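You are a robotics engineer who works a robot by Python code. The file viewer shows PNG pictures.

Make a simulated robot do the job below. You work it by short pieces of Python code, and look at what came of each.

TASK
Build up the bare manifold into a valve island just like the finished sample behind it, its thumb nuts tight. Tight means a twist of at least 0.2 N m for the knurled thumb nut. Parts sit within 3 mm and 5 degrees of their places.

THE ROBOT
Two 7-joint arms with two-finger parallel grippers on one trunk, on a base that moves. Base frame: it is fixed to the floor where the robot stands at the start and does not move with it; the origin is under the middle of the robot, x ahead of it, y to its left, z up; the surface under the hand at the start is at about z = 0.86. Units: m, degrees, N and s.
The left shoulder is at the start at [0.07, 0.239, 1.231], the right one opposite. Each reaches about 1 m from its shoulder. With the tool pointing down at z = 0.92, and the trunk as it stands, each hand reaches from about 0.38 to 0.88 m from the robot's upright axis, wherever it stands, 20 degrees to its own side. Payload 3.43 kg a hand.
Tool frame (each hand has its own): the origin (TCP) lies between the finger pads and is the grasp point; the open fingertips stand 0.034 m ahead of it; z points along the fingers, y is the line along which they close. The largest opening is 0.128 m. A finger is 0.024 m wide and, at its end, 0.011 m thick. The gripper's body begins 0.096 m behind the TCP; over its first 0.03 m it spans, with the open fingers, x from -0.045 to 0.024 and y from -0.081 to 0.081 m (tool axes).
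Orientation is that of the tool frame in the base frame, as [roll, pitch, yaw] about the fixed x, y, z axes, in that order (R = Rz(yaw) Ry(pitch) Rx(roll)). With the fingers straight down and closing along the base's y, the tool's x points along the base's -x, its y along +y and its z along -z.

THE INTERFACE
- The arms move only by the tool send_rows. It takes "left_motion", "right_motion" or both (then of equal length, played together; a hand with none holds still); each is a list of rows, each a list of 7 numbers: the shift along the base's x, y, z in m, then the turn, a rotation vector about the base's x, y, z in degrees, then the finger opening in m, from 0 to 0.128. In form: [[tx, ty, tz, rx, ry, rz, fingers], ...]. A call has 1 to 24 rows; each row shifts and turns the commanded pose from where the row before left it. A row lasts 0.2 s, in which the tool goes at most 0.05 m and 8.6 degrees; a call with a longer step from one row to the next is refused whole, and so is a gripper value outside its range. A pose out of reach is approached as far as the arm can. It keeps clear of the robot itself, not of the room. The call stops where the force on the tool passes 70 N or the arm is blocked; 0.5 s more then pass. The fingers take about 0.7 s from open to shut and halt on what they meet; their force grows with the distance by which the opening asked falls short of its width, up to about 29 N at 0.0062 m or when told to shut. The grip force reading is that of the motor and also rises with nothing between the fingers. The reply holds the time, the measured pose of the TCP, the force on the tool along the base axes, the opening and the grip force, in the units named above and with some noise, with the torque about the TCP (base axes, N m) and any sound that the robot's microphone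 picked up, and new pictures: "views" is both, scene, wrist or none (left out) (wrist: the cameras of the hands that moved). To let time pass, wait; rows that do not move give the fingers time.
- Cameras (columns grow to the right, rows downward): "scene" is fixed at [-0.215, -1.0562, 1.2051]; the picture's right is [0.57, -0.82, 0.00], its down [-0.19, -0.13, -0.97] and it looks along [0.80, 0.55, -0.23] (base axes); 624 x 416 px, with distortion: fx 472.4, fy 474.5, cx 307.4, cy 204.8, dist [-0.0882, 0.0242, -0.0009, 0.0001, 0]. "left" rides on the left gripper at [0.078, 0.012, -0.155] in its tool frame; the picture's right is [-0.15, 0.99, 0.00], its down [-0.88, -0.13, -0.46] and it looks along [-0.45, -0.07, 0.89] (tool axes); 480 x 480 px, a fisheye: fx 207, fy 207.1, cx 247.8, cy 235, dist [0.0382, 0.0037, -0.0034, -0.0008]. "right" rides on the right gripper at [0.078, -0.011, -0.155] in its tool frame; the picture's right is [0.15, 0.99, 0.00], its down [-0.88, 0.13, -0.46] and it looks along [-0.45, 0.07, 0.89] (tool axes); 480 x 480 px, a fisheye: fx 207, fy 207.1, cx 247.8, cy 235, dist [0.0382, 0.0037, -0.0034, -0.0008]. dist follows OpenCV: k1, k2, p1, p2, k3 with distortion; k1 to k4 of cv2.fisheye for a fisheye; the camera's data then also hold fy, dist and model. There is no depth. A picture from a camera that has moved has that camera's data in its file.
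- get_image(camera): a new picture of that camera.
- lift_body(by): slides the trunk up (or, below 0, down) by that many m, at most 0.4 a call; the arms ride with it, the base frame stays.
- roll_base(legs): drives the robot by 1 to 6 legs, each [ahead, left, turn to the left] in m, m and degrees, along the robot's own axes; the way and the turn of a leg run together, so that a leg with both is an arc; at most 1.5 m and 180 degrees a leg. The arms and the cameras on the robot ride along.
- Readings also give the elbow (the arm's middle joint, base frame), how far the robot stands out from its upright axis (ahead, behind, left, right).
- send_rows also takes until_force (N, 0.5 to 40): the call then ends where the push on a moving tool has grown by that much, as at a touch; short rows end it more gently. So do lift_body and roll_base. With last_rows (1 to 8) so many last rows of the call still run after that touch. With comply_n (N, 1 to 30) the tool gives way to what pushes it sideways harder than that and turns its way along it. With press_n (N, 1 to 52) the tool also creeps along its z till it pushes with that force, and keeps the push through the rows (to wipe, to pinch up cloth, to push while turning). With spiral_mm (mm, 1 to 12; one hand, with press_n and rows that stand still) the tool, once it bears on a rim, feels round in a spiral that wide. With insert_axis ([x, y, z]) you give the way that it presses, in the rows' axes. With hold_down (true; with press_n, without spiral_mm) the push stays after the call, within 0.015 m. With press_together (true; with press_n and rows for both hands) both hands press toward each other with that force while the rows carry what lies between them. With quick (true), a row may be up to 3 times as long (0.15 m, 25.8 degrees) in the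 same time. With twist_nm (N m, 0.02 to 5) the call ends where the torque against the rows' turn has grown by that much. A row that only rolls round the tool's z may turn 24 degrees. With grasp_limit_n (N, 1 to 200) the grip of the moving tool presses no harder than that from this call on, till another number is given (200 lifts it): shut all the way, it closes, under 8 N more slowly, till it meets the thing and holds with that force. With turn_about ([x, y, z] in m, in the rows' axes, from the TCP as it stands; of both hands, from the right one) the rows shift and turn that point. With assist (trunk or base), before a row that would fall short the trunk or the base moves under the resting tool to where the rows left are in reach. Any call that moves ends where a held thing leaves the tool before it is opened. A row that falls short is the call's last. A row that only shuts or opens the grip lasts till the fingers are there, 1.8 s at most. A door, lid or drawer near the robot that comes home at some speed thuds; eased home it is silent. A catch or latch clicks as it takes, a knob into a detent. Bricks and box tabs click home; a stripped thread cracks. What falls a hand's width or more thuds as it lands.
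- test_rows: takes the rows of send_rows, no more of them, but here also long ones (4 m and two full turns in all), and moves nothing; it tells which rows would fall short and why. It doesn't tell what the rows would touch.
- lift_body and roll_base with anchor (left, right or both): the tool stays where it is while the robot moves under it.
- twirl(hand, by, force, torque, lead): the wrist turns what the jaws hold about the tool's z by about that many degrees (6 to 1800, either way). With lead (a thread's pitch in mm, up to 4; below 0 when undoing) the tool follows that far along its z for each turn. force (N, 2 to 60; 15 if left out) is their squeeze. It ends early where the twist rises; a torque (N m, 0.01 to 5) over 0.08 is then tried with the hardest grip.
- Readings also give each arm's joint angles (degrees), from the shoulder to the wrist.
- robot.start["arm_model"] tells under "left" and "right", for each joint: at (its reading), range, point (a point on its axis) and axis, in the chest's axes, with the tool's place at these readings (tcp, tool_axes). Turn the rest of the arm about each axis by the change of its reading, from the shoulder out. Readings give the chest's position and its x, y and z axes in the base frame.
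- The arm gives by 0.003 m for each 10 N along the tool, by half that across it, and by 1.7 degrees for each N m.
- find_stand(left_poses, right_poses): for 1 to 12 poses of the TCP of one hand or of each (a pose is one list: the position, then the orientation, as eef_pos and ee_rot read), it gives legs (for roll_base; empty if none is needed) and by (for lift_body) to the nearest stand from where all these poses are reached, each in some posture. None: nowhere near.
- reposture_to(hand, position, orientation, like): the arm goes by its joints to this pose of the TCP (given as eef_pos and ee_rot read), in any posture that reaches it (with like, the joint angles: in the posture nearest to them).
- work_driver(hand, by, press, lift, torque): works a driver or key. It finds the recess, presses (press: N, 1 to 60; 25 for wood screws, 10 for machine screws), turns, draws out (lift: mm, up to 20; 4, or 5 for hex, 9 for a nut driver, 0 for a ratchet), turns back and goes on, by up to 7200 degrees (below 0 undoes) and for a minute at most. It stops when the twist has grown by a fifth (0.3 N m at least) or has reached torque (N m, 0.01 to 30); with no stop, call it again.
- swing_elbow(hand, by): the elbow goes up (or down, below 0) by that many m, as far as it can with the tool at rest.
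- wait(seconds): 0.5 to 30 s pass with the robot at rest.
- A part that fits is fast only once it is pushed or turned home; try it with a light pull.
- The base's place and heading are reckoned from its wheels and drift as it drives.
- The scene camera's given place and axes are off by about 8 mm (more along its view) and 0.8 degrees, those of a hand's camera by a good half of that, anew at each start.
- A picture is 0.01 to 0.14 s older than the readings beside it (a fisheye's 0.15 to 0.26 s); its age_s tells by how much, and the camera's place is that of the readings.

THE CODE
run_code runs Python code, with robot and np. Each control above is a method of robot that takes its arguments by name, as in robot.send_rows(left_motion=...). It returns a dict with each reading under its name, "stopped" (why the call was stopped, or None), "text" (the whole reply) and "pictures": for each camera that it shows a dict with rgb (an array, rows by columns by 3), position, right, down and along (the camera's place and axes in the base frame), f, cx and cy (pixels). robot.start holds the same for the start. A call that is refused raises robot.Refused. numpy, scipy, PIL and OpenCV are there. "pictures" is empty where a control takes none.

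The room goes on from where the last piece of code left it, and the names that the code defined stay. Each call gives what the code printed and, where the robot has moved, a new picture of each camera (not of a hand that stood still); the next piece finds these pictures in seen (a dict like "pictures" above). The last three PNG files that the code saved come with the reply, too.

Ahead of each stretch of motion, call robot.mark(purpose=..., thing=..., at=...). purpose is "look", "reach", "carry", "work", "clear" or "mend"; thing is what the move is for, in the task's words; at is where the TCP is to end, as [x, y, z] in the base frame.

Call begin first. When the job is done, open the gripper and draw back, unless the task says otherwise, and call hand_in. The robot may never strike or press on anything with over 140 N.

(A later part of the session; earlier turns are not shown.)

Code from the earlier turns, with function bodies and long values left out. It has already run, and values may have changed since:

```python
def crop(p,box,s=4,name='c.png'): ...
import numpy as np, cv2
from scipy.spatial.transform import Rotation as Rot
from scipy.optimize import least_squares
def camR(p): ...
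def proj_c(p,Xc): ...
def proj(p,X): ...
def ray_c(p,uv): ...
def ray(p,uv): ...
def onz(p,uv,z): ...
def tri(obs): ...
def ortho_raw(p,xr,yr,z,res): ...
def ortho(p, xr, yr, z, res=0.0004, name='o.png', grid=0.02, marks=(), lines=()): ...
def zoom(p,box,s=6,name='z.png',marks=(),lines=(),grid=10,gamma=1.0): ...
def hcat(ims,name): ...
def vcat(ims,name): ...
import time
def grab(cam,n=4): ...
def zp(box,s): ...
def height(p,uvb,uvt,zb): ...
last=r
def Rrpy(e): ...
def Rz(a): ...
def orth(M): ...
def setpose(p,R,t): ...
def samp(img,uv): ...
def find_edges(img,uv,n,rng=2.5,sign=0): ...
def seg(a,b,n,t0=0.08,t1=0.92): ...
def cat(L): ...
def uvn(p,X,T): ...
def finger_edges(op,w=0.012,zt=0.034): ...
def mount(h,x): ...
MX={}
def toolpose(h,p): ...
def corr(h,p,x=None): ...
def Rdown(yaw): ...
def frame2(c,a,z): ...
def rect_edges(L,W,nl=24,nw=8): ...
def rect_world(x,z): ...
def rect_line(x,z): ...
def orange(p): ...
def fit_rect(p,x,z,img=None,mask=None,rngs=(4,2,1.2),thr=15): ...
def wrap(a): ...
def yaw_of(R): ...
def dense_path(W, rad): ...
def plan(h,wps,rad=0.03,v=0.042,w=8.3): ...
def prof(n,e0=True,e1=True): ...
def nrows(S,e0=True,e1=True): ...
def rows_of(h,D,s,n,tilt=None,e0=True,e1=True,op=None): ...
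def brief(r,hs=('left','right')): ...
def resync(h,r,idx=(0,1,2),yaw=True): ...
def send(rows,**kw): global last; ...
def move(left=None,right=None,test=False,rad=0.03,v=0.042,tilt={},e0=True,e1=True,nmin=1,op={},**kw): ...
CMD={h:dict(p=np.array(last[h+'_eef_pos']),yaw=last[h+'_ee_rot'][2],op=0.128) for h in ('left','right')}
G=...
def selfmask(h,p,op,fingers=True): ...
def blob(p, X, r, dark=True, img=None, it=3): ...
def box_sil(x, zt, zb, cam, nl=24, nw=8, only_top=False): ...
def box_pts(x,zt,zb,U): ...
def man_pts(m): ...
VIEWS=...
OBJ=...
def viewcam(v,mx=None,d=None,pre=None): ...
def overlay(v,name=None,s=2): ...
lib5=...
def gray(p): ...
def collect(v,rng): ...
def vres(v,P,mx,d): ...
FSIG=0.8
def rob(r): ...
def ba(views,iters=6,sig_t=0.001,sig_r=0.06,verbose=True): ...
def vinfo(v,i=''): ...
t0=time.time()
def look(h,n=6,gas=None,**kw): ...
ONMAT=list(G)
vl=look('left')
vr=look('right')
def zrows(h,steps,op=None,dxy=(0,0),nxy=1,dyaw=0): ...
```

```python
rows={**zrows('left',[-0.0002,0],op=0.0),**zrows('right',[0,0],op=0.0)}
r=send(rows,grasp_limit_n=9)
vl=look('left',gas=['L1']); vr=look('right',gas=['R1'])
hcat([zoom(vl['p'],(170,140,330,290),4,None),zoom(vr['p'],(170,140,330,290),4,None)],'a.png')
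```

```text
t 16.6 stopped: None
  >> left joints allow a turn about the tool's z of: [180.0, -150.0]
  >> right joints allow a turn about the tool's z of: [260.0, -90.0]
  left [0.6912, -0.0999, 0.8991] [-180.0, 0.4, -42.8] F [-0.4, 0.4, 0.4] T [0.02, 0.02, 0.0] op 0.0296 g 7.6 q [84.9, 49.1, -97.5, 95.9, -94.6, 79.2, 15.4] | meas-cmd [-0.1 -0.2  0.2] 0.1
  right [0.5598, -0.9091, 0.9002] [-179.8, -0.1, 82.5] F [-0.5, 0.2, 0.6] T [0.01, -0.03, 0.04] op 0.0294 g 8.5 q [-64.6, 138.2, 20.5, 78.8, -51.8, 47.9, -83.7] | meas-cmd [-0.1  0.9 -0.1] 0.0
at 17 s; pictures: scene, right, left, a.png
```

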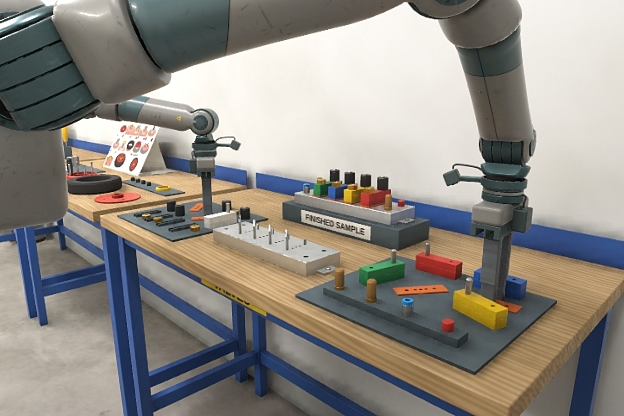

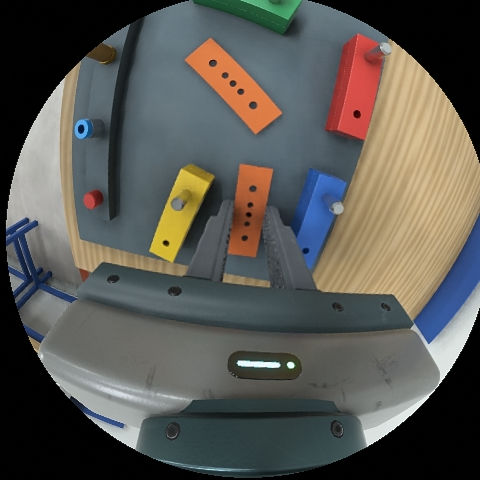

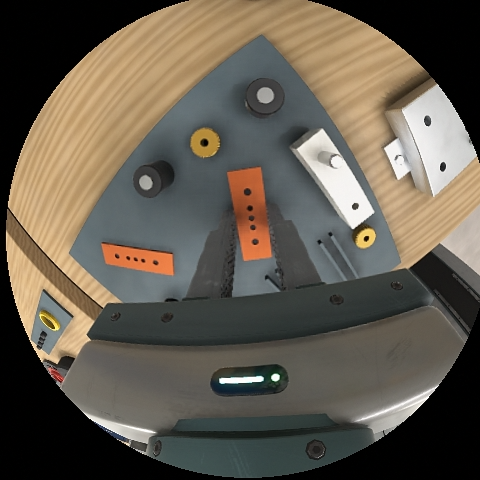

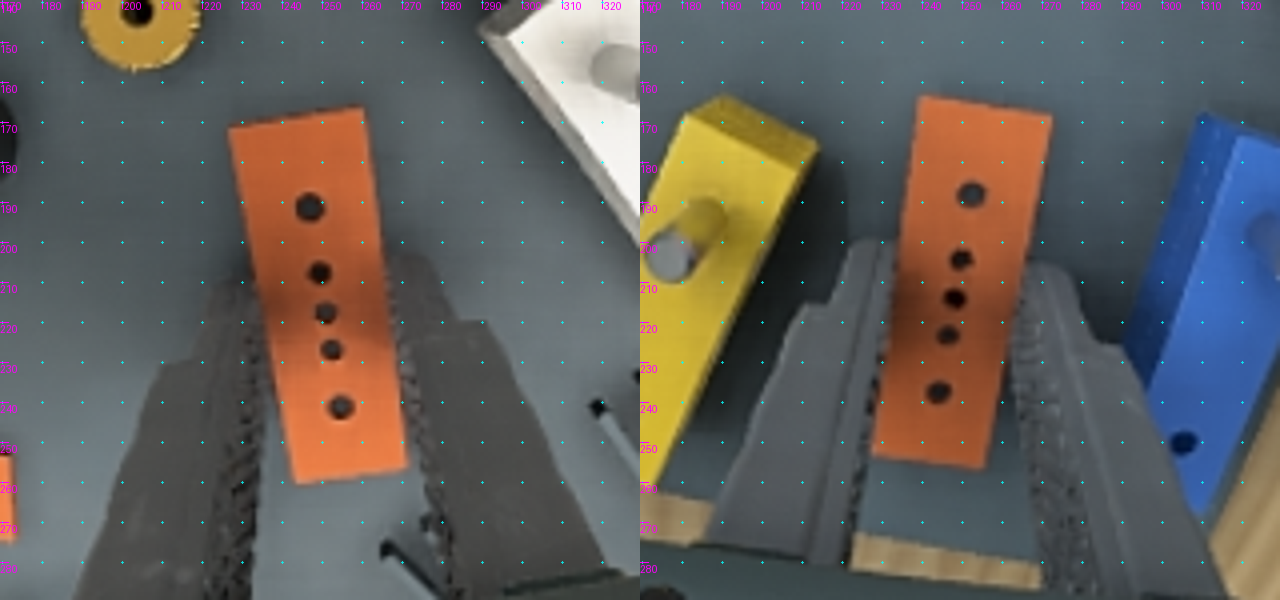

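```python
lib6=r'''
def handcam(v):
    Rm,tm=mount(v['h'],MX[v['h']]); D=Rdown(0); return setpose(v['p'],D@Rm,D@tm)
def MF(u,v,z=0): m=OBJ['man']; return frame2(m[:2],m[2],m[3])([u,v,z])
def stv(i): return (1.5-i)*OBJ['man'][4]
AM=robot.start['arm_model']
def fk(h,q):
    m=AM[h]; R=np.eye(3); t=np.zeros(3); pts=[]
    for i in range(7):
        a=np.array(m['axis'][i]); p=np.array(m['point'][i]); pts.append(R@p+t)
        Q=Rot.from_rotvec(a/np.linalg.norm(a)*(q[i]-m['at'][i]),degrees=True).as_matrix()
        t=t+R@(p-Q@p); R=R@Q
    C=np.array(last['chest axes']).T; c=np.array(last['chest position'])
    return C@(R@m['tcp']+t)+c,C@R@np.array(m['tool_axes']).T,[C@p+c for p in pts]
def ik(h,p,yaw,q0,ez):
    lo,hi=np.array(AM[h]['range']).T
    def f(q):
        t,R,pts=fk(h,q); return np.r_[(t-p)*1000,Rot.from_matrix(R@Rdown(yaw).T).as_rotvec(degrees=True)*5,(pts[3][2]-ez)*50]
    s=least_squares(f,np.clip(q0,lo+1,hi-1),bounds=(lo,hi)); return s.x.round(1),s.cost
'''
open('lib6.py','w').write(lib6); exec(lib6)
for v in (vl,vr): print(fit_rect(handcam(v),[0,0,0,.0945,.0303],-0.032))
for h in ('left','right'):
    t,R,pts=fk(h,last[h+'_joint angles']); print(t,last[h+'_eef_pos'],Rot.from_matrix(R).as_euler('xyz',degrees=True),pts[3],last[h+'_elbow'])
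qa,c=ik('right',[0.56,-0.88,1.08],70,last['right_joint angles'],1.42); print(qa,c)
for tgt,ez in (([0.55,-0.62,1.06],1.42),([0.55,-0.62,1.06],1.33),([0.56,-0.5,1.06],1.33),([0.56,-0.5,1.06],1.40)):
    qb,c=ik('right',tgt,-11.6,[90,40,90,90,90,90,50],ez); print(qb,c)
    qb,c=ik('right',tgt,-11.6,[90,40,-90,90,-90,90,50],ez); print(qb,c)
for s in np.linspace(0,1,9):
    t,R,pts=fk('right',qa+(qb-qa)*s); print(t,R[:,2],pts[3])
```

```text
(array([0.0003, 0.0001, 0.0141, 0.0938, 0.0301]), np.float64(0.07761795157760258), 64)
(array([ 0.0003,  0.0003, -0.1802,  0.0943,  0.0302]), np.float64(0.09426042547014524), 60)
[ 0.6865 -0.0992  0.9017] [0.6912, -0.0999, 0.8991] [179.965    0.1094 -42.867 ] [0.4857 0.1643 1.2039] [0.485, 0.1633, 1.2081]
[ 0.5555 -0.9069  0.903 ] [0.5598, -0.9091, 0.9002] [179.9917   0.0276  82.6732] [ 0.2927 -0.8762  1.3496] [0.2913, -0.8797, 1.3499]
[-49.3 134.8  30.2  82.4 -56.7  69.  -64.8] 9.97504007050129e-26
[131.4 -23.  147.  101.4  54.   58.6 -45.9] 1025.0304385232214
[ 123.2   34.8 -129.3  106.1  -67.4   66.3   57.9] 1.9518935129576723e-26
[131.4 -23.  147.  101.3  53.9  58.6 -45.9] 1048.9299925303758
[ 107.2   41.3 -105.   106.1  -78.6   83.1   63.2] 2.9056666001219675e-24
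[126.7 -23.  147.   89.3  55.1  72.8 -38. ] 8902.915162862819
[ 104.6   27.9 -100.7  104.7  -78.5   83.1   75.7] 1.2041850561764354e-25
[126.8 -23.  147.   89.3  55.1  72.8 -38.1] 8887.261302390538
[ 116.    24.4 -116.9  104.7  -69.9   70.1   71.9] 3.831784337822536e-24
[ 0.56   -0.8797  1.08  ] [-0.0007  0.0002 -1.    ] [ 0.2384 -0.8814  1.4201]
[ 0.4478 -1.0038  1.108 ] [ 0.0873  0.0163 -0.9961] [ 0.1076 -0.9291  1.4206]
[ 0.3643 -1.0368  1.0555] [ 0.1725  0.1529 -0.9731] [ 0.013  -0.9586  1.3548]
[ 0.3594 -0.986   0.972 ] [ 0.2384  0.3557 -0.9037] [-0.0129 -0.9723  1.2553]
[ 0.4217 -0.8731  0.9202] [ 0.2276  0.5503 -0.8033] [ 0.0364 -0.9705  1.1674]
[ 0.4979 -0.7306  0.926 ] [ 0.1178  0.657  -0.7446] [ 0.1398 -0.9512  1.1311]
[ 0.5433 -0.5979  0.9685] [-0.0265  0.6094 -0.7925] [ 0.2573 -0.9112  1.166 ]
[ 0.555  -0.5132  1.0142] [-0.0883  0.3795 -0.921 ] [ 0.3459 -0.8483  1.2653]
[ 0.5601 -0.4997  1.0599] [ 0.0005  0.0002 -1.    ] [ 0.375  -0.7629  1.3998]
at 17 s; pictures: none, as the robot has not moved
```

```python
s0=MF(0,stv(0)); A=OBJ['man'][2]
robot.mark(purpose='carry',thing='gasket',at=[float(s0[0]),float(s0[1]),0.923])
r=move(left=[(None,None,0.995),(s0[0],s0[1],0.995,360+A),(None,None,0.977)],right=[(None,None,0.99),(0.556,-0.87,1.07,70)],rad=0.045,v=0.036,tilt={'left':(-0.25,-0.15)})
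ONMAT=['L1','R1']
vl=look('left'); vr=look('right')
for v in (vl,vr): print(fit_rect(handcam(v),[0,0,0,.0945,.0303],-0.032))
zoom(viewcam(vl),(150,130,430,290),5,'a.png',marks=man_pts(OBJ['man']))
```

```text
t 19.6 stopped: None
  >> left joints allow a turn about the tool's z of: [250.0, -90.0]
  >> right joints allow a turn about the tool's z of: [240.0, -110.0]
  left [0.5954, -0.3392, 0.9771] [179.9, -0.3, -11.5] F [-0.8, 1.1, 0.3] T [0.02, 0.01, 0.0] op 0.0296 g 7.3 q [91.3, 25.3, -95.2, 104.2, -90.5, 84.9, 78.1] | meas-cmd [-0.6 -0.9  0.1] 0.09
  right [0.5574, -0.8706, 1.0709] [-179.8, -0.4, 70.0] F [0.4, 0.1, 0.0] T [-0.01, -0.03, 0.01] op 0.0294 g 7.9 q [-46.5, 137.3, 24.0, 85.6, -52.7, 64.3, -65.2] | meas-cmd [ 1.4 -0.6  0.9] 0.0
(array([0.0005, 0.0001, 0.1485, 0.0938, 0.0297]), np.float64(0.10106237560373796), 64)
(array([ 0.0004,  0.0004, -0.2979,  0.0942,  0.0301]), np.float64(0.08635308062459965), 60)
at 20 s; pictures: scene, right, left, a.png
```

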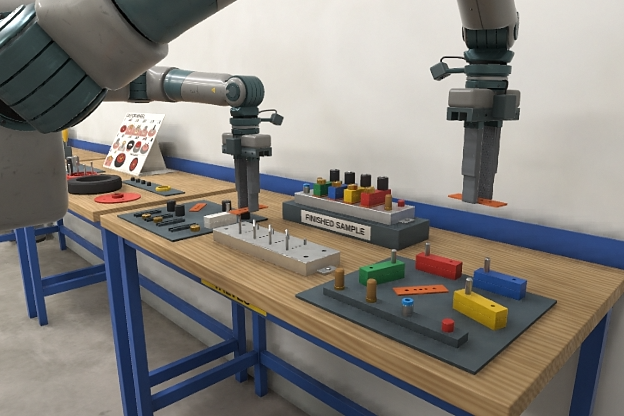

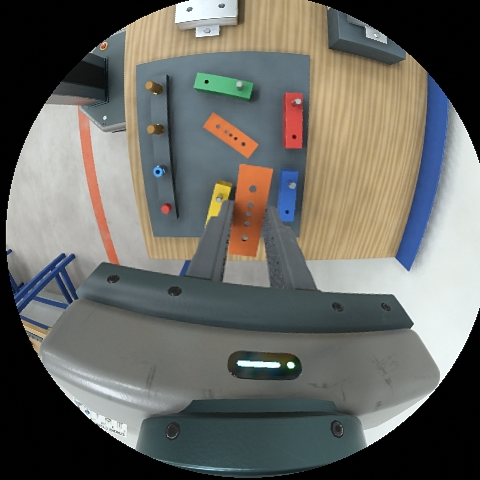

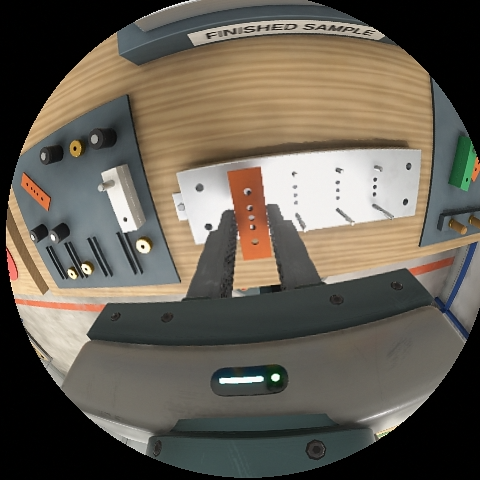

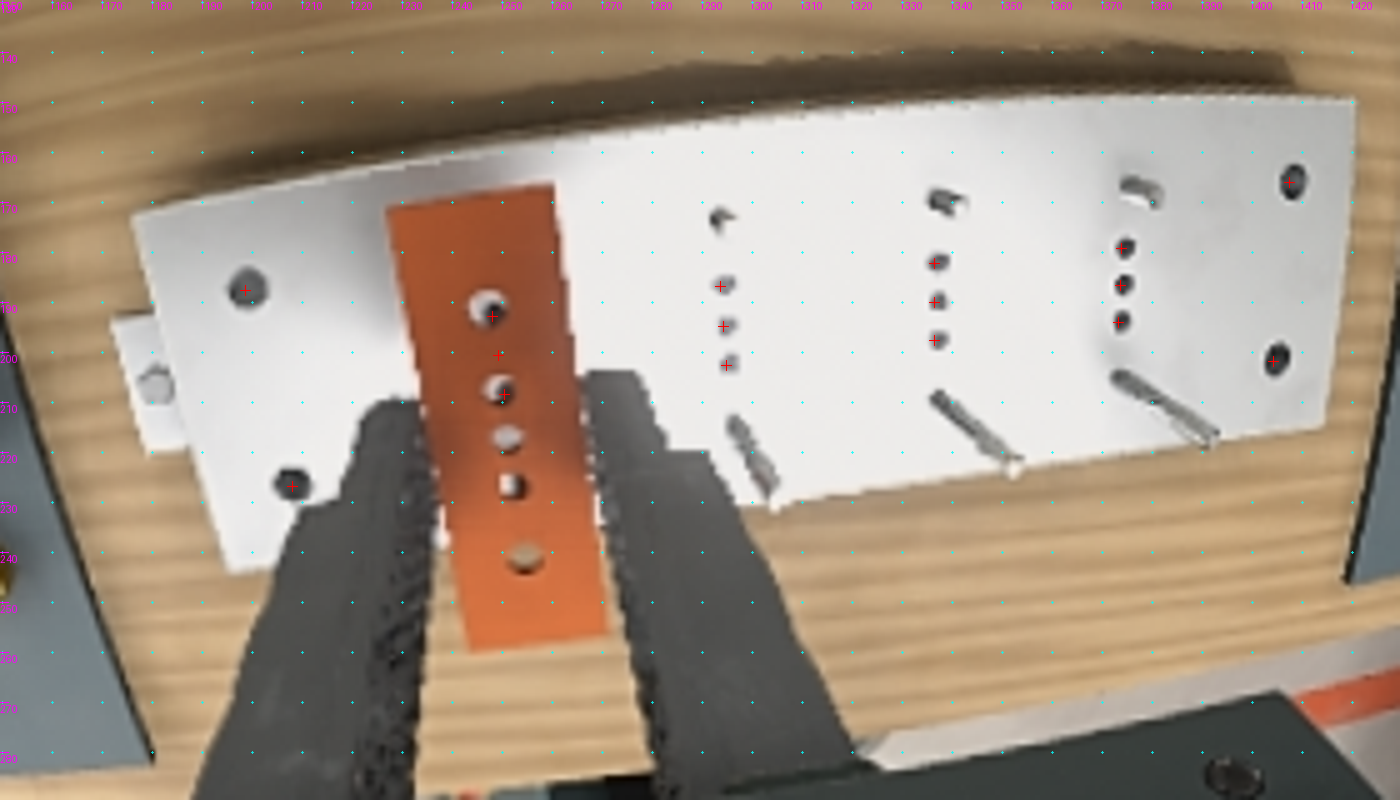

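```python
vl['holes']=list(range(3,16))
for v in VIEWS[-4:]: v['fing']=False
vr['ex']=lambda uv: ~((uv[...,0]>230)&(uv[...,0]<280)&(uv[...,1]>160))
for rng in (3,1.5):
    for v in VIEWS[-4:]: collect(v,rng)
    ba(VIEWS,verbose=rng<2)
def circ(c,r,n=24): a=np.linspace(0,2*np.pi,n+1); return np.array(c)+np.stack([r*np.cos(a),r*np.sin(a),0*a],1)
def toMF(X): m=OBJ['man']; return (np.asarray(X)-[m[0],m[1],m[3]])@Rz(m[2])
p=viewcam(vl); R,t=p['tool']; hc=handcam(vl)
print('tool',t,Rot.from_matrix(R).as_euler('xyz',degrees=True),toMF(t)-[0,stv(0),0])
for u in (-.026,-.01,0,.01,.026):
    B,c,rr=blob(hc,[u+.0004,0,-0.032],0.003,img=orange(hc)); W=t+R@Rdown(0)@B; print(B*1000,c,rr,(toMF(W)-[0,stv(0),0])*1000)
Ls=[]
for i in (1,2,3):
    Ls+=[circ(MF(-.026,stv(i),z),.0025) for z in (0,0.046)]+[circ(MF(.026,stv(i),z),.0025) for z in (0,0.014)]
zoom(p,(280,155,400,240),11,'a.png',lines=Ls)
S=grab('scene',3); zoom(S,(220,195,310,255),14,'b.png')
```

```text
man [  0.5795  -0.4193 -11.5996   0.8885   0.0549   0.01     0.026    0.1397] +- [0.0004 0.0004 0.0558 0.0008 0.0001 0.0001 0.0001 0.0002]
matL [  0.6777  -0.0419 -11.6685] +- [0.0005 0.0006 0.0508]
matR [  0.5209  -0.8055 -11.6982] +- [0.0004 0.0004 0.0539]
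mat [0.2994 0.3392 0.8656] +- [0.0004 0.0005 0.0008]
gas [0.0945 0.0303 0.0015] +- [0.0001 0.0001 0.0001]
L1 [ 0.7648  0.0225 30.8527] +- [0.0005 0.0006 0.1031]
L2 [  0.6908  -0.1005 -42.9617] +- [0.0005 0.0005 0.0921]
R1 [  0.544   -0.7873 -48.3247] +- [0.0004 0.0004 0.0756]
R2 [ 0.5602 -0.9077 82.5657] +- [0.0004 0.0005 0.0953]
pre [-0.0008  0.0014  0.2387] +- [0.0009 0.0009 0.051 ]
fing [0.001] +- [0.0003]
bias [ 0.3488 -0.0018] +- [0.0571 0.0256]
left [-0.06  0.43  0.19] [-3.99 -3.63  5.45] +- [0.03 0.04 0.05] [0.3  0.13 0.61]
right [-0.06  0.08  0.  ] [-4.74 -0.31  1.6 ] +- [0.03 0.04 0.05] [0.3  0.15 0.61]
0 l d [-0.1   0.07 -0.01] [-1.1  0.5 -0.6] vs read [-3.   1.3 -0.8] vs cmd  matL:86/0.71 matR:5/0.38 L1:34/0.66 L2:34/0.21 man:32/0.39 fing:88/0.18
1 r d [-0.05 -0.01 -0.03] [ 1.1 -0.5  0.8] vs read [0.6 0.  0.4] vs cmd  matL:11/0.26 matR:23/0.44 R1:34/0.23 R2:34/0.21 man:30/0.61 fing:96/0.16
2 l d [ 0.09 -0.03 -0.04] [-1.  -0.7 -0.6] vs read [-0.5 -0.1 -0.5] vs cmd  matL:61/0.59 matR:51/0.39 L1:34/0.25 L2:34/0.25 R1:34/0.24 R2:34/0.11 man:32/0.32 fing:76/0.24
3 r d [ 0.08 -0.   -0.05] [ 0.1  0.4 -1.2] vs read [ 0.8  0.3 -0.8] vs cmd  matL:43/0.24 matR:44/0.74 R1:34/0.34 R2:34/0.55 man:18/0.50 fing:102/0.16
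4 l d [0.02 0.04 0.04] [ 2.1 -0.5  0.6] vs read [-0.5 -0.5 -0.6] vs cmd [-0.2 -0.3  0.1] matL:62/0.33 L1:33/0.54 L2:34/0.27 man:10/0.27 fing:76/0.31
5 r d [ 0.01  0.03 -0.01] [-0.2 -0.9 -0.4] vs read [0.3 0.6 0.5] vs cmd [0.2 3.5 1.3] matR:59/0.50 R1:34/0.19 R2:34/0.38 fing:38/0.25
6 l d [-0.01 -0.02  0.11] [0.5 0.3 1.2] vs read [-0.1 -0.4  0.1] vs cmd [-0.3 -0.4  2.5] matL:54/0.45 L1:34/0.50 L2:34/0.36 man:4/0.16 fing:82/0.22
7 r d [0.02 0.1  0.04] [-0.7 -0.4  0. ] vs read [-0.3  1.1 -0.3] vs cmd [ 0.8 -2.   0.1] matR:42/0.57 R1:34/0.16 R2:34/0.40 fing:51/0.29
8 l d [ 0.02 -0.07 -0.04] [-0.4  0.1 -0.2] vs read [-0.4 -0.8  0.8] vs cmd [-0.5 -1.   1. ] matL:54/0.60 L1:34/0.54 man:4/0.20
9 r d [ 0.02 -0.06  0.02] [-1.1  0.3  0.8] vs read [-0.1  1.4  0.2] vs cmd [-0.2  2.3  0.1] matR:40/0.48 R1:34/0.17
10 l d [ 0.04  0.07 -0.01] [ 0.4  0.9 -0.6] vs read [-0.   0.2 -0.5] vs cmd [-0.7 -0.8 -0.4] matL:55/0.52 matR:14/0.25 L1:28/0.65 man:24/0.29
11 r d [-0.03  0.03  0.05] [0.3 0.6 0.2] vs read [1.  1.2 0.1] vs cmd [2.4 0.6 1. ] matR:78/0.53 R1:34/0.20
tool [ 0.5954 -0.339   0.9766] [179.8821  -0.4248 -11.6101] [-0.0006 -0.0006  0.0881]
[-25.3138   0.1611 -32.    ] 59.234543 0.0031770989840123696 [-25.7182  -0.4674  55.875 ]
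[ -9.2272   0.3285 -32.    ] 64.79048 0.002736712704181956 [-9.632  -0.303  55.9939]
[  0.703   -0.0226 -32.    ] 58.256718 0.0027744710043188583 [ 0.2979 -0.6559 56.0683]
[ 10.5194   0.1397 -32.    ] 55.09801 0.0028267982949313868 [10.114  -0.4954 56.1407]
[ 26.2835  -0.0165 -32.    ] 58.22515 0.003226562182007176 [25.8777 -0.6545 56.2579]
at 20 s; pictures: a.png, b.png
```

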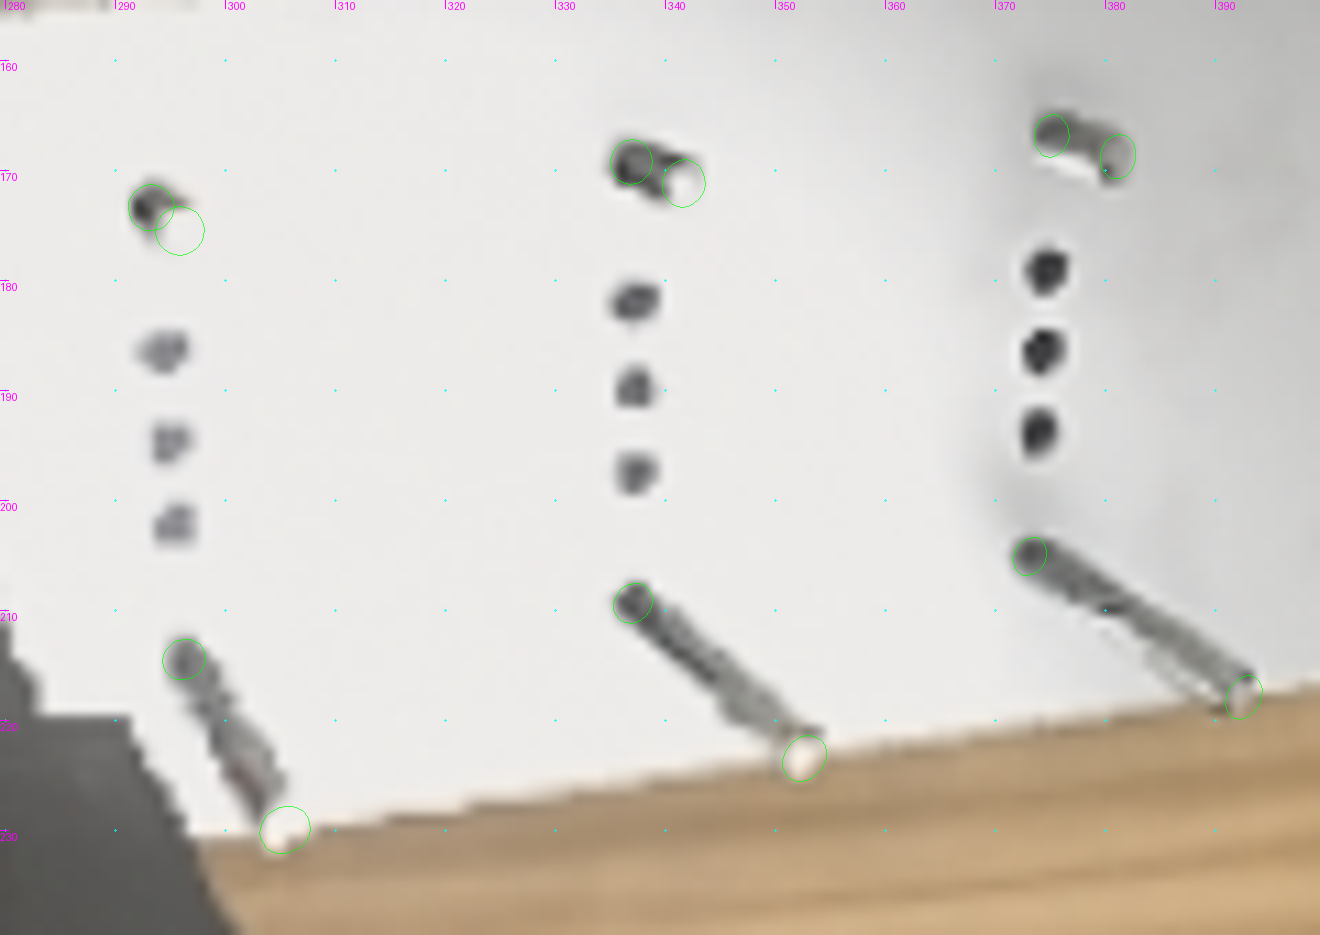

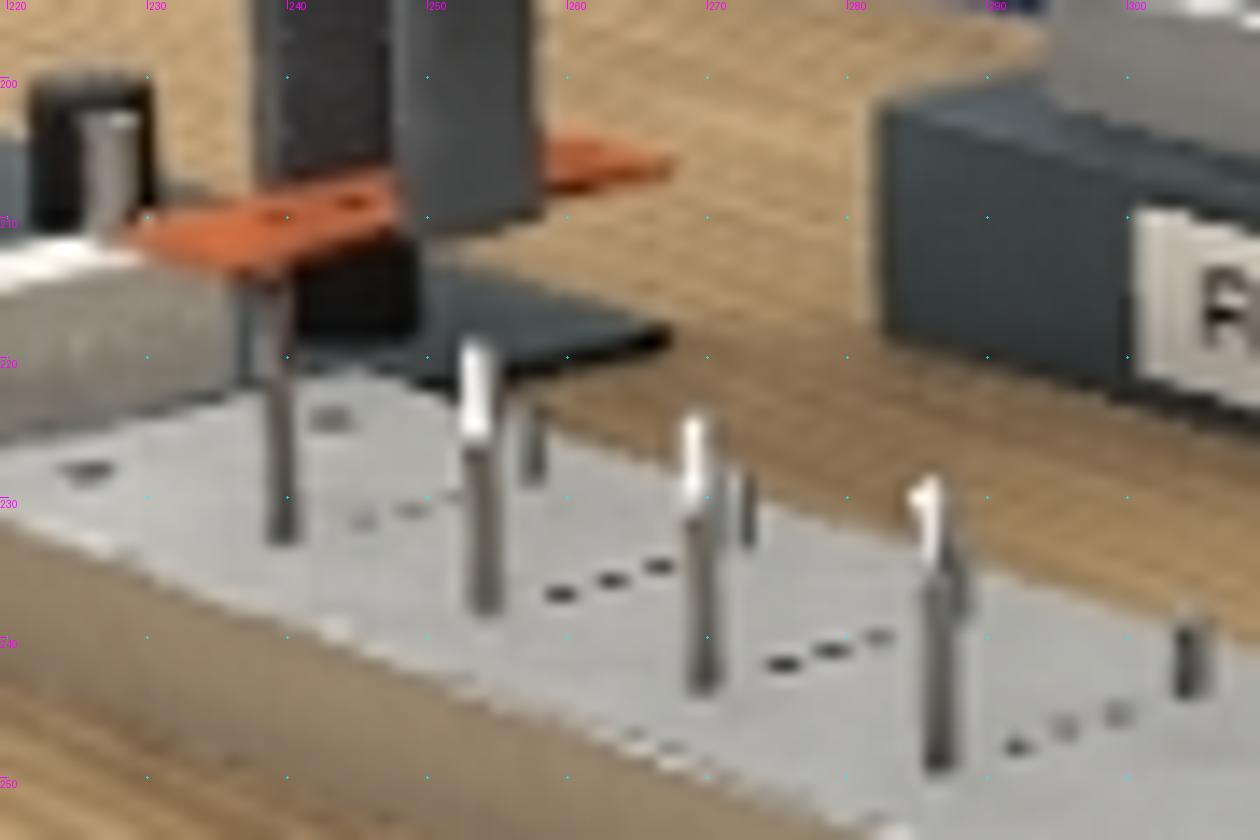

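```python
def uv2xy(du,dv): return (Rz(OBJ['man'][2])@[du,dv,0])[:2]
steps=[-0.002,-0.002,-0.0015,-0.0015,-0.0012,-0.0012,-0.0012,-0.0015,-0.002,-0.003]+[-0.004]*4+[-0.003,-0.002,-0.0015,-0.0015,-0.0015,-0.002,-0.003,-0.002,-0.002,-0.0012]
print(sum(steps),len(steps))
rows=zrows('left',steps,dxy=uv2xy(0,0.0004),nxy=1); rows['left'][0][3]=0.1; rows['left'][0][4]=0.25
r=send(rows,until_force=3)
def locate(v,rngs=(3,1.5),sig_t=0.002,sig_r=0.06):
    v['fing']=False
    for rng in rngs:
        collect(v,rng)
        f=lambda d: np.r_[rob(np.concatenate(vres(v,OBJ,MX[v['h']],np.r_[d,0]))/(3 if rng>2 else 1)),d[:3]/np.radians(sig_r),d[3:]/sig_t]
        v['d']=least_squares(f,v['d'],x_scale=1e-3).x
    vinfo(v); R,t=viewcam(v)['tool']; print('  tool',t,Rot.from_matrix(R).as_euler('xyz',degrees=True).round(2),'MF',(toMF(t)*1000).round(2))
    return viewcam(v)
vl=look('left',holes=range(3,16)); p=locate(vl)
print(fit_rect(handcam(vl),[0,0,0,.0945,.0303],-0.032))
zoom(p,(150,130,430,290),5,'a.png',marks=man_pts(OBJ['man']))
```

```text
-0.0528 24
t 25.0 stopped: None
  >> left joints allow a turn about the tool's z of: [240.0, -90.0]
  left [0.5957, -0.3395, 0.9253] [-179.7, 0.1, -11.6] F [0.0, 0.5, -0.2] T [0.0, -0.01, 0.01] op 0.0296 g 6.9 q [87.1, 24.7, -97.4, 102.7, -94.7, 82.4, 77.7] | meas-cmd [-0.4 -1.6  1.1] -0.01
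 l d [0.04 0.07 0.01] [0.1 0.5 0.3] vs read [ 0.4  0.5 -0.2] vs cmd [-0.  -1.2  0.9] matL:27/0.71 matR:8/0.53 L1:14/1.02 man:24/0.29
  tool [ 0.5961 -0.339   0.9251] [-179.75    0.01  -11.69] MF [ 0.04 81.97 36.61]
(array([0.0005, 0.0002, 0.0461, 0.0939, 0.0297]), np.float64(0.11011604600969753), 61)
at 25 s; pictures: scene, left, a.png
```

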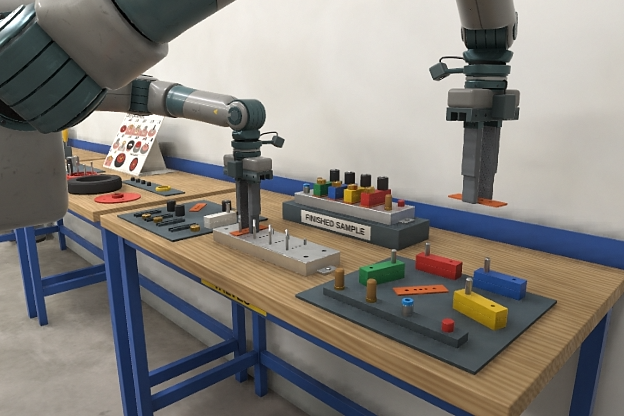

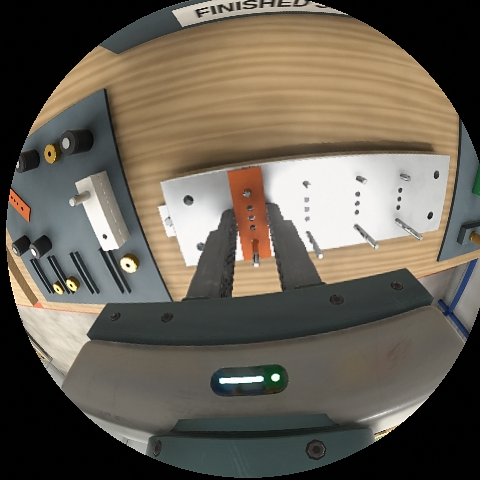

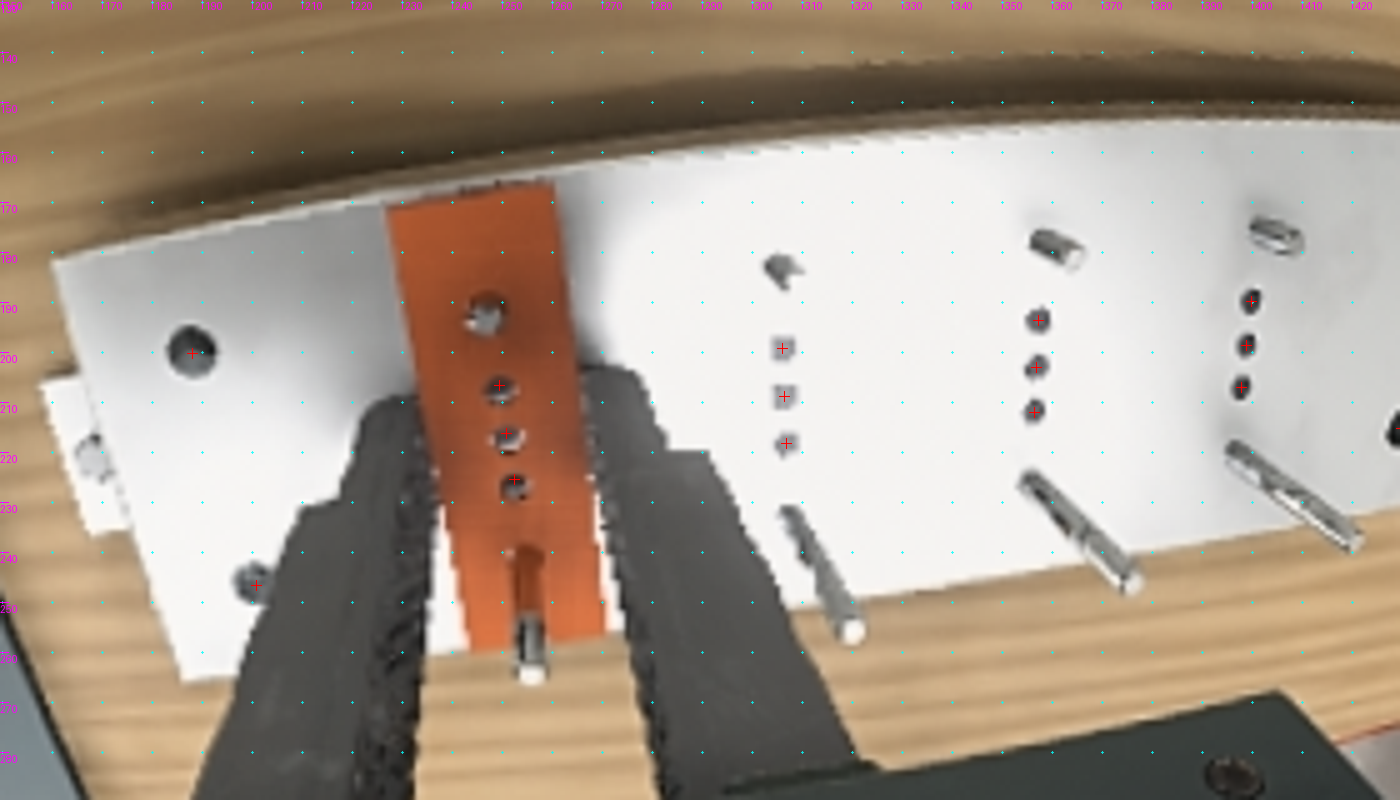

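```python
r=send(zrows('left',[-0.0009]*6),until_force=2.5)
robot.mark(purpose='clear',thing='gasket',at=[float(s0[0]),float(s0[1]),0.99])
r=send(zrows('left',[0.0005,0.001],op=0.042))
g=OBJ['L1']
robot.mark(purpose='reach',thing='gasket',at=[float(g[0]),float(g[1]),0.8995])
r=move(left=[(None,None,0.998),(g[0],g[1],0.985,360+g[2]),(None,None,0.912)],rad=0.04,v=0.042)
vl=look('left',holes=range(12,16)); p=locate(vl)
print(fit_rect(p,np.r_[g,.0945,.0303],0.8675))
```

```text
t 26.5 stopped: stopped in row 5 (left hand): the force on the tool changed by as much as was asked; the commanded pose now lies on the row's line, as far along as the tool got
  >> left joints allow a turn about the tool's z of: [250.0, -90.0]
  >> stopped in row 5 (left hand): the force on the tool changed by as much as was asked; the commanded pose now lies on the row's line, as far along as the tool got
  left [0.5953, -0.3393, 0.9244] [-179.8, 0.1, -11.6] F [1.0, 0.0, -0.1] T [-0.01, -0.03, 0.01] op 0.0296 g 7.5 q [86.9, 24.8, -97.4, 102.7, -94.9, 82.3, 77.6] | meas-cmd [-0.8 -1.4  5.6] -0.01
t 27.4 stopped: None
  >> left joints allow a turn about the tool's z of: [250.0, -90.0]
  left [0.5953, -0.3388, 0.9247] [-179.7, 0.2, -11.6] F [0.2, -0.3, -0.3] T [-0.03, 0.0, -0.02] op 0.0416 g 0.0 q [86.9, 24.8, -97.4, 102.7, -94.8, 82.4, 77.6] | meas-cmd [ 0.   0.5 -1.2] 0.0
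t 30.8 stopped: None
  >> left joints allow a turn about the tool's z of: [230.0, -100.0]
  left [0.7626, 0.0247, 0.907] [-180.0, 0.0, 31.0] F [-0.2, 0.3, -1.5] T [-0.04, -0.01, 0.0] op 0.0416 g 0.0 q [84.1, 53.2, -94.6, 77.0, -91.5, 80.0, 66.0] | meas-cmd [-2.2  2.2 -5. ] 0.15
 l d [-0.01  0.02 -0.07] [-0.8  1.4 -1.1] vs read [-0.4 -0.2 -0.4] vs cmd [-2.6  1.9 -5.4] matL:40/0.43 L1:33/0.70
  tool [0.7622 0.0245 0.9066] [-179.92   -0.1    30.93] MF [ 89.71 471.46  18.07]
(array([ 0.7646,  0.0224, 30.9327,  0.0935,  0.03  ]), np.float64(0.07182977729917825), 64)
at 31 s; pictures: scene, left
```

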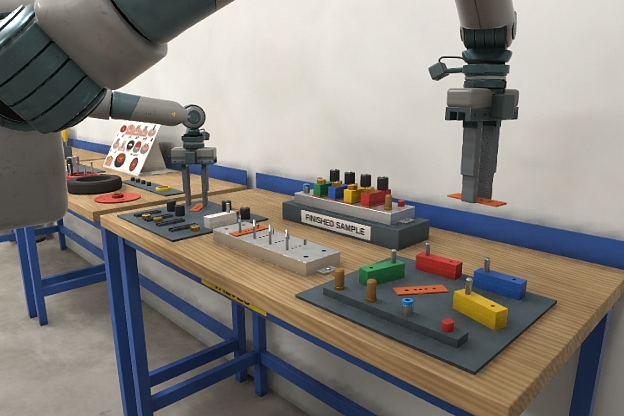

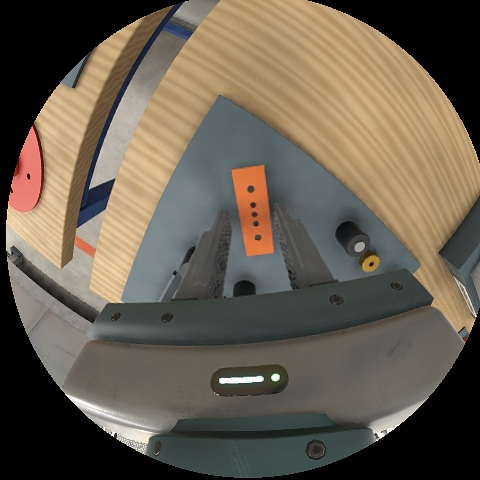

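```python
s3=MF(0,stv(3))
robot.mark(purpose='carry',thing='gasket',at=[float(s3[0]),float(s3[1]),0.923])
qb,c=ik('right',[s3[0],s3[1],1.04],A,[100,30,-100,100,-80,85,75],1.31); print(qb,c)
try:
    r=robot.reposture_to(hand='right',position=[float(s3[0]),float(s3[1]),1.04],orientation=[180,0,float(A)],like=[float(a) for a in qb])
    last=r; CMD['right']['p']=np.array([s3[0],s3[1],1.04]); CMD['right']['yaw']=A; brief(r)
    vr=look('right',holes=[0,1,2,3,4,5,6,7,8,12,13,14,15]); p=locate(vr)
    print(fit_rect(handcam(vr),[0,0,0,.0945,.0303],-0.032))
    zoom(p,(60,130,340,290),5,'a.png',marks=man_pts(OBJ['man']))
except robot.Refused as e: print('refused',e)
```

```text
[101.4  28.2 -99.6 104.9 -81.3  83.4  76.2] 6.976450887199227e-26
refused it found no way there; nothing moved
at 31 s; pictures: scene
```

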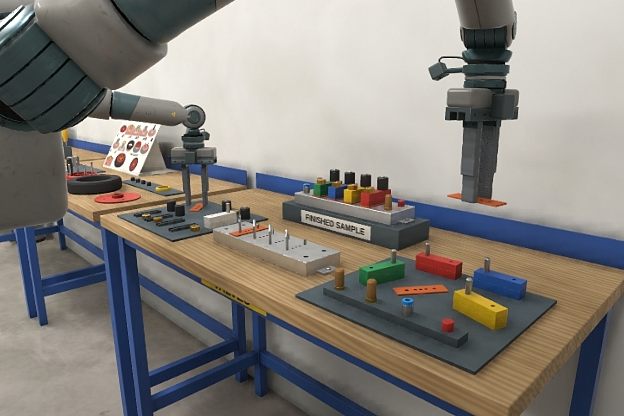

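```python
qa=np.array(last['right_joint angles']); ta=fk('right',qa)[0]
def evalpath(qa,qb):
    T=np.array([fk('right',qa+(qb-qa)*s)[0] for s in np.linspace(0,1,21)])
    a,b=T[0],T[-1]; d=b-a; s=np.clip((T-a)@d/(d@d+1e-9),0,1); dev=np.linalg.norm(T-a-s[:,None]*d,axis=1).max()
    return round(dev,3),round(min(a[2],b[2])-T[:,2].min(),3),T[T[:,2].argmin()]
for tgt in ([s3[0],s3[1],1.04],[s3[0],s3[1],1.12],[s3[0],s3[1],1.2],[0.55,-0.7,1.1],[0.55,-0.7,1.2],[0.45,-0.6,1.15],[0.40,-0.7,1.15],[0.556,-0.87,1.15]):
    for ez in (1.2,1.26,1.32,1.40,1.48):
        qb,c=ik('right',tgt,A,[100,40,-100,100,-80,85,65],ez)
        if c<1: print(np.round(tgt,2),ez,qb,evalpath(qa,qb))
```

```text
[ 0.56 -0.5   1.04] 1.2 [ 83.3  27.3 -74.6 104.9 -92.7 103.3  77.2] (np.float64(0.273), np.float64(0.138), array([ 0.4312, -0.789 ,  0.9025]))
[ 0.56 -0.5   1.04] 1.26 [ 93.1  28.7 -88.2 104.9 -86.5  92.4  77.1] (np.float64(0.268), np.float64(0.133), array([ 0.4233, -0.8185,  0.9065]))
[ 0.56 -0.5   1.04] 1.32 [ 103.    27.9 -101.9  104.9  -80.2   81.5   75.9] (np.float64(0.264), np.float64(0.132), array([ 0.4467, -0.7944,  0.9076]))
[ 0.56 -0.5   1.04] 1.4 [ 116.    23.4 -120.3  104.9  -70.2   66.5   71.8] (np.float64(0.259), np.float64(0.135), array([ 0.4529, -0.8028,  0.9052]))
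[ 0.56 -0.5   1.04] 1.48 [ 128.4   13.3 -140.2  104.9  -53.4   49.5   61. ] (np.float64(0.25), np.float64(0.142), array([ 0.4639, -0.7931,  0.8981]))
[ 0.56 -0.5   1.12] 1.2 [ 84.5  24.  -63.1 102.4 -89.8 115.   78. ] (np.float64(0.259), np.float64(0.132), array([ 0.4124, -0.8371,  0.9443]))
[ 0.56 -0.5   1.12] 1.26 [ 91.9  26.7 -73.9 102.4 -84.5 106.   77.5] (np.float64(0.255), np.float64(0.126), array([ 0.4265, -0.8292,  0.9501]))
[ 0.56 -0.5   1.12] 1.32 [101.9  28.1 -88.  102.4 -78.1  95.   75.8] (np.float64(0.251), np.float64(0.122), array([ 0.4179, -0.8598,  0.9544]))
[ 0.56 -0.5   1.12] 1.4 [ 115.5   26.5 -107.2  102.4  -68.7   80.5   71.5] (np.float64(0.25), np.float64(0.123), array([ 0.4481, -0.8307,  0.9529]))
[ 0.56 -0.5   1.12] 1.48 [ 128.8   20.2 -127.1  102.4  -55.8   65.3   63.2] (np.float64(0.243), np.float64(0.13), array([ 0.4531, -0.8365,  0.9462]))
[ 0.56 -0.5   1.2 ] 1.32 [100.6  25.5 -73.8  97.4 -77.2 108.9  76.3] (np.float64(0.246), np.float64(0.085), array([ 0.4192, -0.8737,  0.9909]))
[ 0.56 -0.5   1.2 ] 1.4 [114.5  26.8 -94.2  97.4 -67.5  94.   71.4] (np.float64(0.246), np.float64(0.083), array([ 0.4455, -0.8541,  0.993 ]))
[ 0.56 -0.5   1.2 ] 1.48 [ 128.7   23.4 -115.3   97.4  -55.6   79.4   63.5] (np.float64(0.242), np.float64(0.09), array([ 0.4457, -0.8676,  0.9865]))
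[ 0.55 -0.7   1.1 ] 1.2 [ 80.3  45.5 -59.7 101.6 -92.3 114.   54.6] (np.float64(0.275), np.float64(0.093), array([ 0.3838, -0.9102,  0.983 ]))
[ 0.55 -0.7   1.1 ] 1.26 [ 92.9  48.8 -78.8 101.6 -85.3 102.6  54.4] (np.float64(0.278), np.float64(0.098), array([ 0.3958, -0.8992,  0.9787]))
[ 0.55 -0.7   1.1 ] 1.32 [106.5  49.  -98.6 101.6 -78.6  91.6  52.8] (np.float64(0.282), np.float64(0.108), array([ 0.4137, -0.8785,  0.9687]))
[ 0.55 -0.7   1.1 ] 1.4 [ 123.1   44.5 -123.8  101.6  -68.8   77.    48.5] (np.float64(0.284), np.float64(0.129), array([ 0.4196, -0.8696,  0.9473]))
[ 0.55 -0.7   1.1 ] 1.48 [ 135.9   34.5 -147.   101.6  -54.8   61.6   39.7] (np.float64(0.279), np.float64(0.157), array([ 0.4314, -0.8436,  0.9194]))
[ 0.55 -0.7   1.2 ] 1.32 [103.8  46.3 -79.6  95.7 -77.8 109.   53.2] (np.float64(0.274), np.float64(0.051), array([ 0.3901, -0.9268,  1.0248]))
[ 0.55 -0.7   1.2 ] 1.4 [ 121.9   45.6 -107.2   95.7  -67.6   94.    48.4] (np.float64(0.279), np.float64(0.069), array([ 0.4164, -0.8989,  1.0071]))
[ 0.55 -0.7   1.2 ] 1.48 [ 137.5   38.8 -133.2   95.7  -55.3   79.3   40.5] (np.float64(0.278), np.float64(0.098), array([ 0.4245, -0.8857,  0.978 ]))
[ 0.45 -0.6   1.15] 1.26 [ 91.5  44.6 -65.8 121.8 -75.1 110.5  81. ] (np.float64(0.233), np.float64(0.045), array([ 0.3667, -0.8289,  1.0317]))
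[ 0.45 -0.6   1.15] 1.32 [104.3  47.1 -82.7 121.8 -72.1  99.6  77.7] (np.float64(0.236), np.float64(0.046), array([ 0.3817, -0.823 ,  1.0308]))
[ 0.45 -0.6   1.15] 1.4 [ 122.1   46.2 -105.8  121.8  -67.3   85.5   72.5] (np.float64(0.239), np.float64(0.054), array([ 0.3894, -0.8418,  1.0225]))
[ 0.45 -0.6   1.15] 1.48 [ 138.    40.3 -127.7  121.8  -60.4   71.1   65.3] (np.float64(0.239), np.float64(0.068), array([ 0.4003, -0.8512,  1.0083]))
[ 0.4  -0.7   1.15] 1.26 [ 92.1  61.3 -65.6 125.6 -73.2 110.4  68.4] (np.float64(0.226), np.float64(0.007), array([ 0.3357, -0.8455,  1.069 ]))
[ 0.4  -0.7   1.15] 1.32 [111.7  63.2 -90.4 125.6 -70.8  99.5  64.7] (np.float64(0.243), np.float64(0.018), array([ 0.3356, -0.8668,  1.0588]))
[ 0.4  -0.7   1.15] 1.4 [ 136.4   59.7 -122.   125.6  -66.8   85.4   59.3] (np.float64(0.257), np.float64(0.041), array([ 0.3636, -0.8406,  1.0356]))
[ 0.4  -0.7   1.15] 1.48 [ 152.8   50.7 -146.   125.6  -60.7   71.1   52.1] (np.float64(0.258), np.float64(0.067), array([ 0.3858, -0.8304,  1.0091]))
[ 0.56 -0.87  1.15] 1.26 [ 92.2  54.9 -69.5  81.6 -92.  112.2  27.4] (np.float64(0.325), np.float64(0.06), array([ 0.3915, -1.0004,  1.0158]))
[ 0.56 -0.87  1.15] 1.32 [108.7  56.1 -96.5  81.6 -80.9 100.4  26.6] (np.float64(0.334), np.float64(0.083), array([ 0.3774, -0.9999,  0.9932]))
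[ 0.56 -0.87  1.15] 1.4 [ 128.2   51.  -130.    81.6  -66.    85.4   22.1] (np.float64(0.335), np.float64(0.127), array([ 0.4139, -0.9456,  0.9497]))
at 31 s; pictures: none, as the robot has not moved
```

```python
res=[]
for x in (0.33,0.36,0.40,0.44,0.48):
  for y in (-0.5,-0.58,-0.66,-0.74):
    for z in (1.06,1.12,1.18):
      for ez in (1.22,1.3):
        qb,c=ik('right',[x,y,z],A,[100,40,-100,100,-80,85,65],ez)
        if c<1:
            dev,sink,low=evalpath(qa,qb); res.append((dev,sink,x,y,z,ez,qb))
for a in sorted([a for a in res if a[1]<0.05],key=lambda a:a[0])[:25]: print(*a)
```

```text
0.169 0.0 0.33 -0.74 1.12 1.22 [ 75.4  72.1 -48.8 134.5 -73.3 112.2  64.8]
0.183 0.003 0.33 -0.5 1.18 1.3 [ 96.9  31.9 -58.7 138.9 -58.8 107.2 114.3]
0.183 0.004 0.33 -0.66 1.12 1.22 [ 80.7  60.5 -52.3 140.6 -69.2 111.8  83.5]
0.184 0.0 0.33 -0.58 1.18 1.3 [ 98.6  47.6 -61.3 139.1 -58.6 107.2  98.7]
0.189 0.022 0.33 -0.58 1.12 1.22 [ 83.3  45.7 -54.1 143.8 -66.7 111.6 102. ]
0.19 0.0 0.33 -0.66 1.18 1.3 [102.7  62.2 -68.3 136.1 -61.  107.4  80.5]
0.19 0.001 0.36 -0.74 1.12 1.22 [ 77.8  69.  -52.5 130.3 -75.8 112.5  63.5]
0.191 0.021 0.33 -0.74 1.06 1.22 [ 75.3  75.9 -61.4 137.1 -81.8 102.2  62. ]
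0.195 0.046 0.33 -0.5 1.12 1.22 [ 84.7  29.9 -56.3 143.5 -66.9 111.6 117.5]
0.195 0.041 0.33 -0.5 1.12 1.3 [ 98.2  35.4 -72.3 143.5 -67.9  97.5 111.5]
0.195 0.015 0.36 -0.5 1.18 1.3 [ 97.2  32.5 -61.8 134.4 -62.3 107.6 108.6]
0.196 0.0 0.33 -0.74 1.18 1.3 [111.7  73.3 -81.1 130.3 -65.1 107.8  62.3]
0.198 0.023 0.33 -0.58 1.12 1.3 [100.6  51.1 -75.7 143.8 -67.8  97.5  95.8]
0.199 0.0 0.36 -0.58 1.18 1.3 [ 98.8  46.8 -64.3 134.6 -62.1 107.5  94.5]
0.201 0.016 0.36 -0.66 1.12 1.22 [ 81.5  58.3 -55.  136.1 -72.3 112.1  80.7]
0.204 0.036 0.33 -0.66 1.06 1.22 [ 81.5  64.7 -66.8 143.5 -79.5 102.   80. ]
0.205 0.034 0.36 -0.58 1.12 1.22 [ 83.6  45.  -56.6 139.  -70.4 111.9  97.3]
0.207 0.0 0.36 -0.66 1.18 1.3 [102.2  59.8 -70.  131.8 -64.1 107.7  78. ]
0.208 0.012 0.33 -0.66 1.12 1.3 [106.3  65.3 -83.9 140.6 -69.4  97.6  77.9]
0.208 0.03 0.4 -0.5 1.18 1.3 [ 97.4  32.4 -65.2 128.2 -66.4 107.9 101.8]
0.21 0.031 0.36 -0.74 1.06 1.22 [ 78.3  72.5 -65.1 132.7 -83.1 102.4  61. ]
0.21 0.0 0.36 -0.74 1.18 1.3 [108.6  70.  -79.6 126.3 -67.5 108.   61.3]
0.211 0.034 0.36 -0.58 1.12 1.3 [100.6  49.9 -77.9 139.  -70.2  97.7  92. ]
0.216 0.012 0.4 -0.58 1.18 1.3 [ 98.8  45.1 -67.4 128.4 -66.3 107.9  89.2]
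0.217 0.045 0.44 -0.5 1.18 1.3 [ 97.5  31.6 -67.8 121.6 -70.  108.2  95.4]
at 31 s; pictures: none, as the robot has not moved
```

```python
done=False
for tgt,ez in (([s3[0],s3[1],1.10],1.32),([s3[0],s3[1],1.16],1.33),([0.5,-0.52,1.14],1.30),([0.44,-0.5,1.18],1.30),([0.40,-0.5,1.18],1.30),([0.36,-0.5,1.18],1.30),([0.33,-0.5,1.18],1.30),([0.33,-0.58,1.18],1.30),([0.33,-0.74,1.12],1.23)):
    qb,c=ik('right',tgt,A,[100,40,-100,100,-80,85,65],ez)
    try:
        r=robot.reposture_to(hand='right',position=[float(a) for a in tgt],orientation=[180,0,float(A)],like=[float(a) for a in qb])
        last=r; CMD['right']['p']=np.array(tgt); CMD['right']['yaw']=A; print(tgt); brief(r); done=True; break
    except robot.Refused as e: print(tgt,'refused',e)
```

```text
[np.float64(0.5629646545995582), np.float64(-0.5000448969896728), 1.1] refused it found no way there; nothing moved
[np.float64(0.5629646545995582), np.float64(-0.5000448969896728), 1.16] refused it found no way there; nothing moved
[0.5, -0.52, 1.14] refused it found no way there; nothing moved
[0.44, -0.5, 1.18] refused it found no way there; nothing moved
[0.4, -0.5, 1.18] refused it found no way there; nothing moved
[0.36, -0.5, 1.18] refused it found no way there; nothing moved
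[0.33, -0.5, 1.18] refused it found no way there; nothing moved
[0.33, -0.58, 1.18] refused it found no way there; nothing moved
[0.33, -0.74, 1.12]
t 37.1 stopped: None
  left [0.7627, 0.0243, 0.9072] [-179.9, 0.1, 30.9] F [-0.2, 0.0, -0.6] T [0.02, 0.0, -0.02] op 0.0416 g 0.0 q [84.1, 53.0, -94.6, 76.6, -91.3, 80.0, 65.7] | meas-cmd [-2.1  1.8 -4.8] 0.05
  right [0.331, -0.7406, 1.1204] [179.8, 0.2, -11.6] F [-0.3, -0.4, 0.3] T [0.0, 0.01, 0.01] op 0.0294 g 8.8 q [78.4, 72.4, -51.9, 135.0, -72.8, 111.5, 65.3] | meas-cmd [ 1.  -0.6  0.4] -0.01
at 37 s; pictures: scene, right
```

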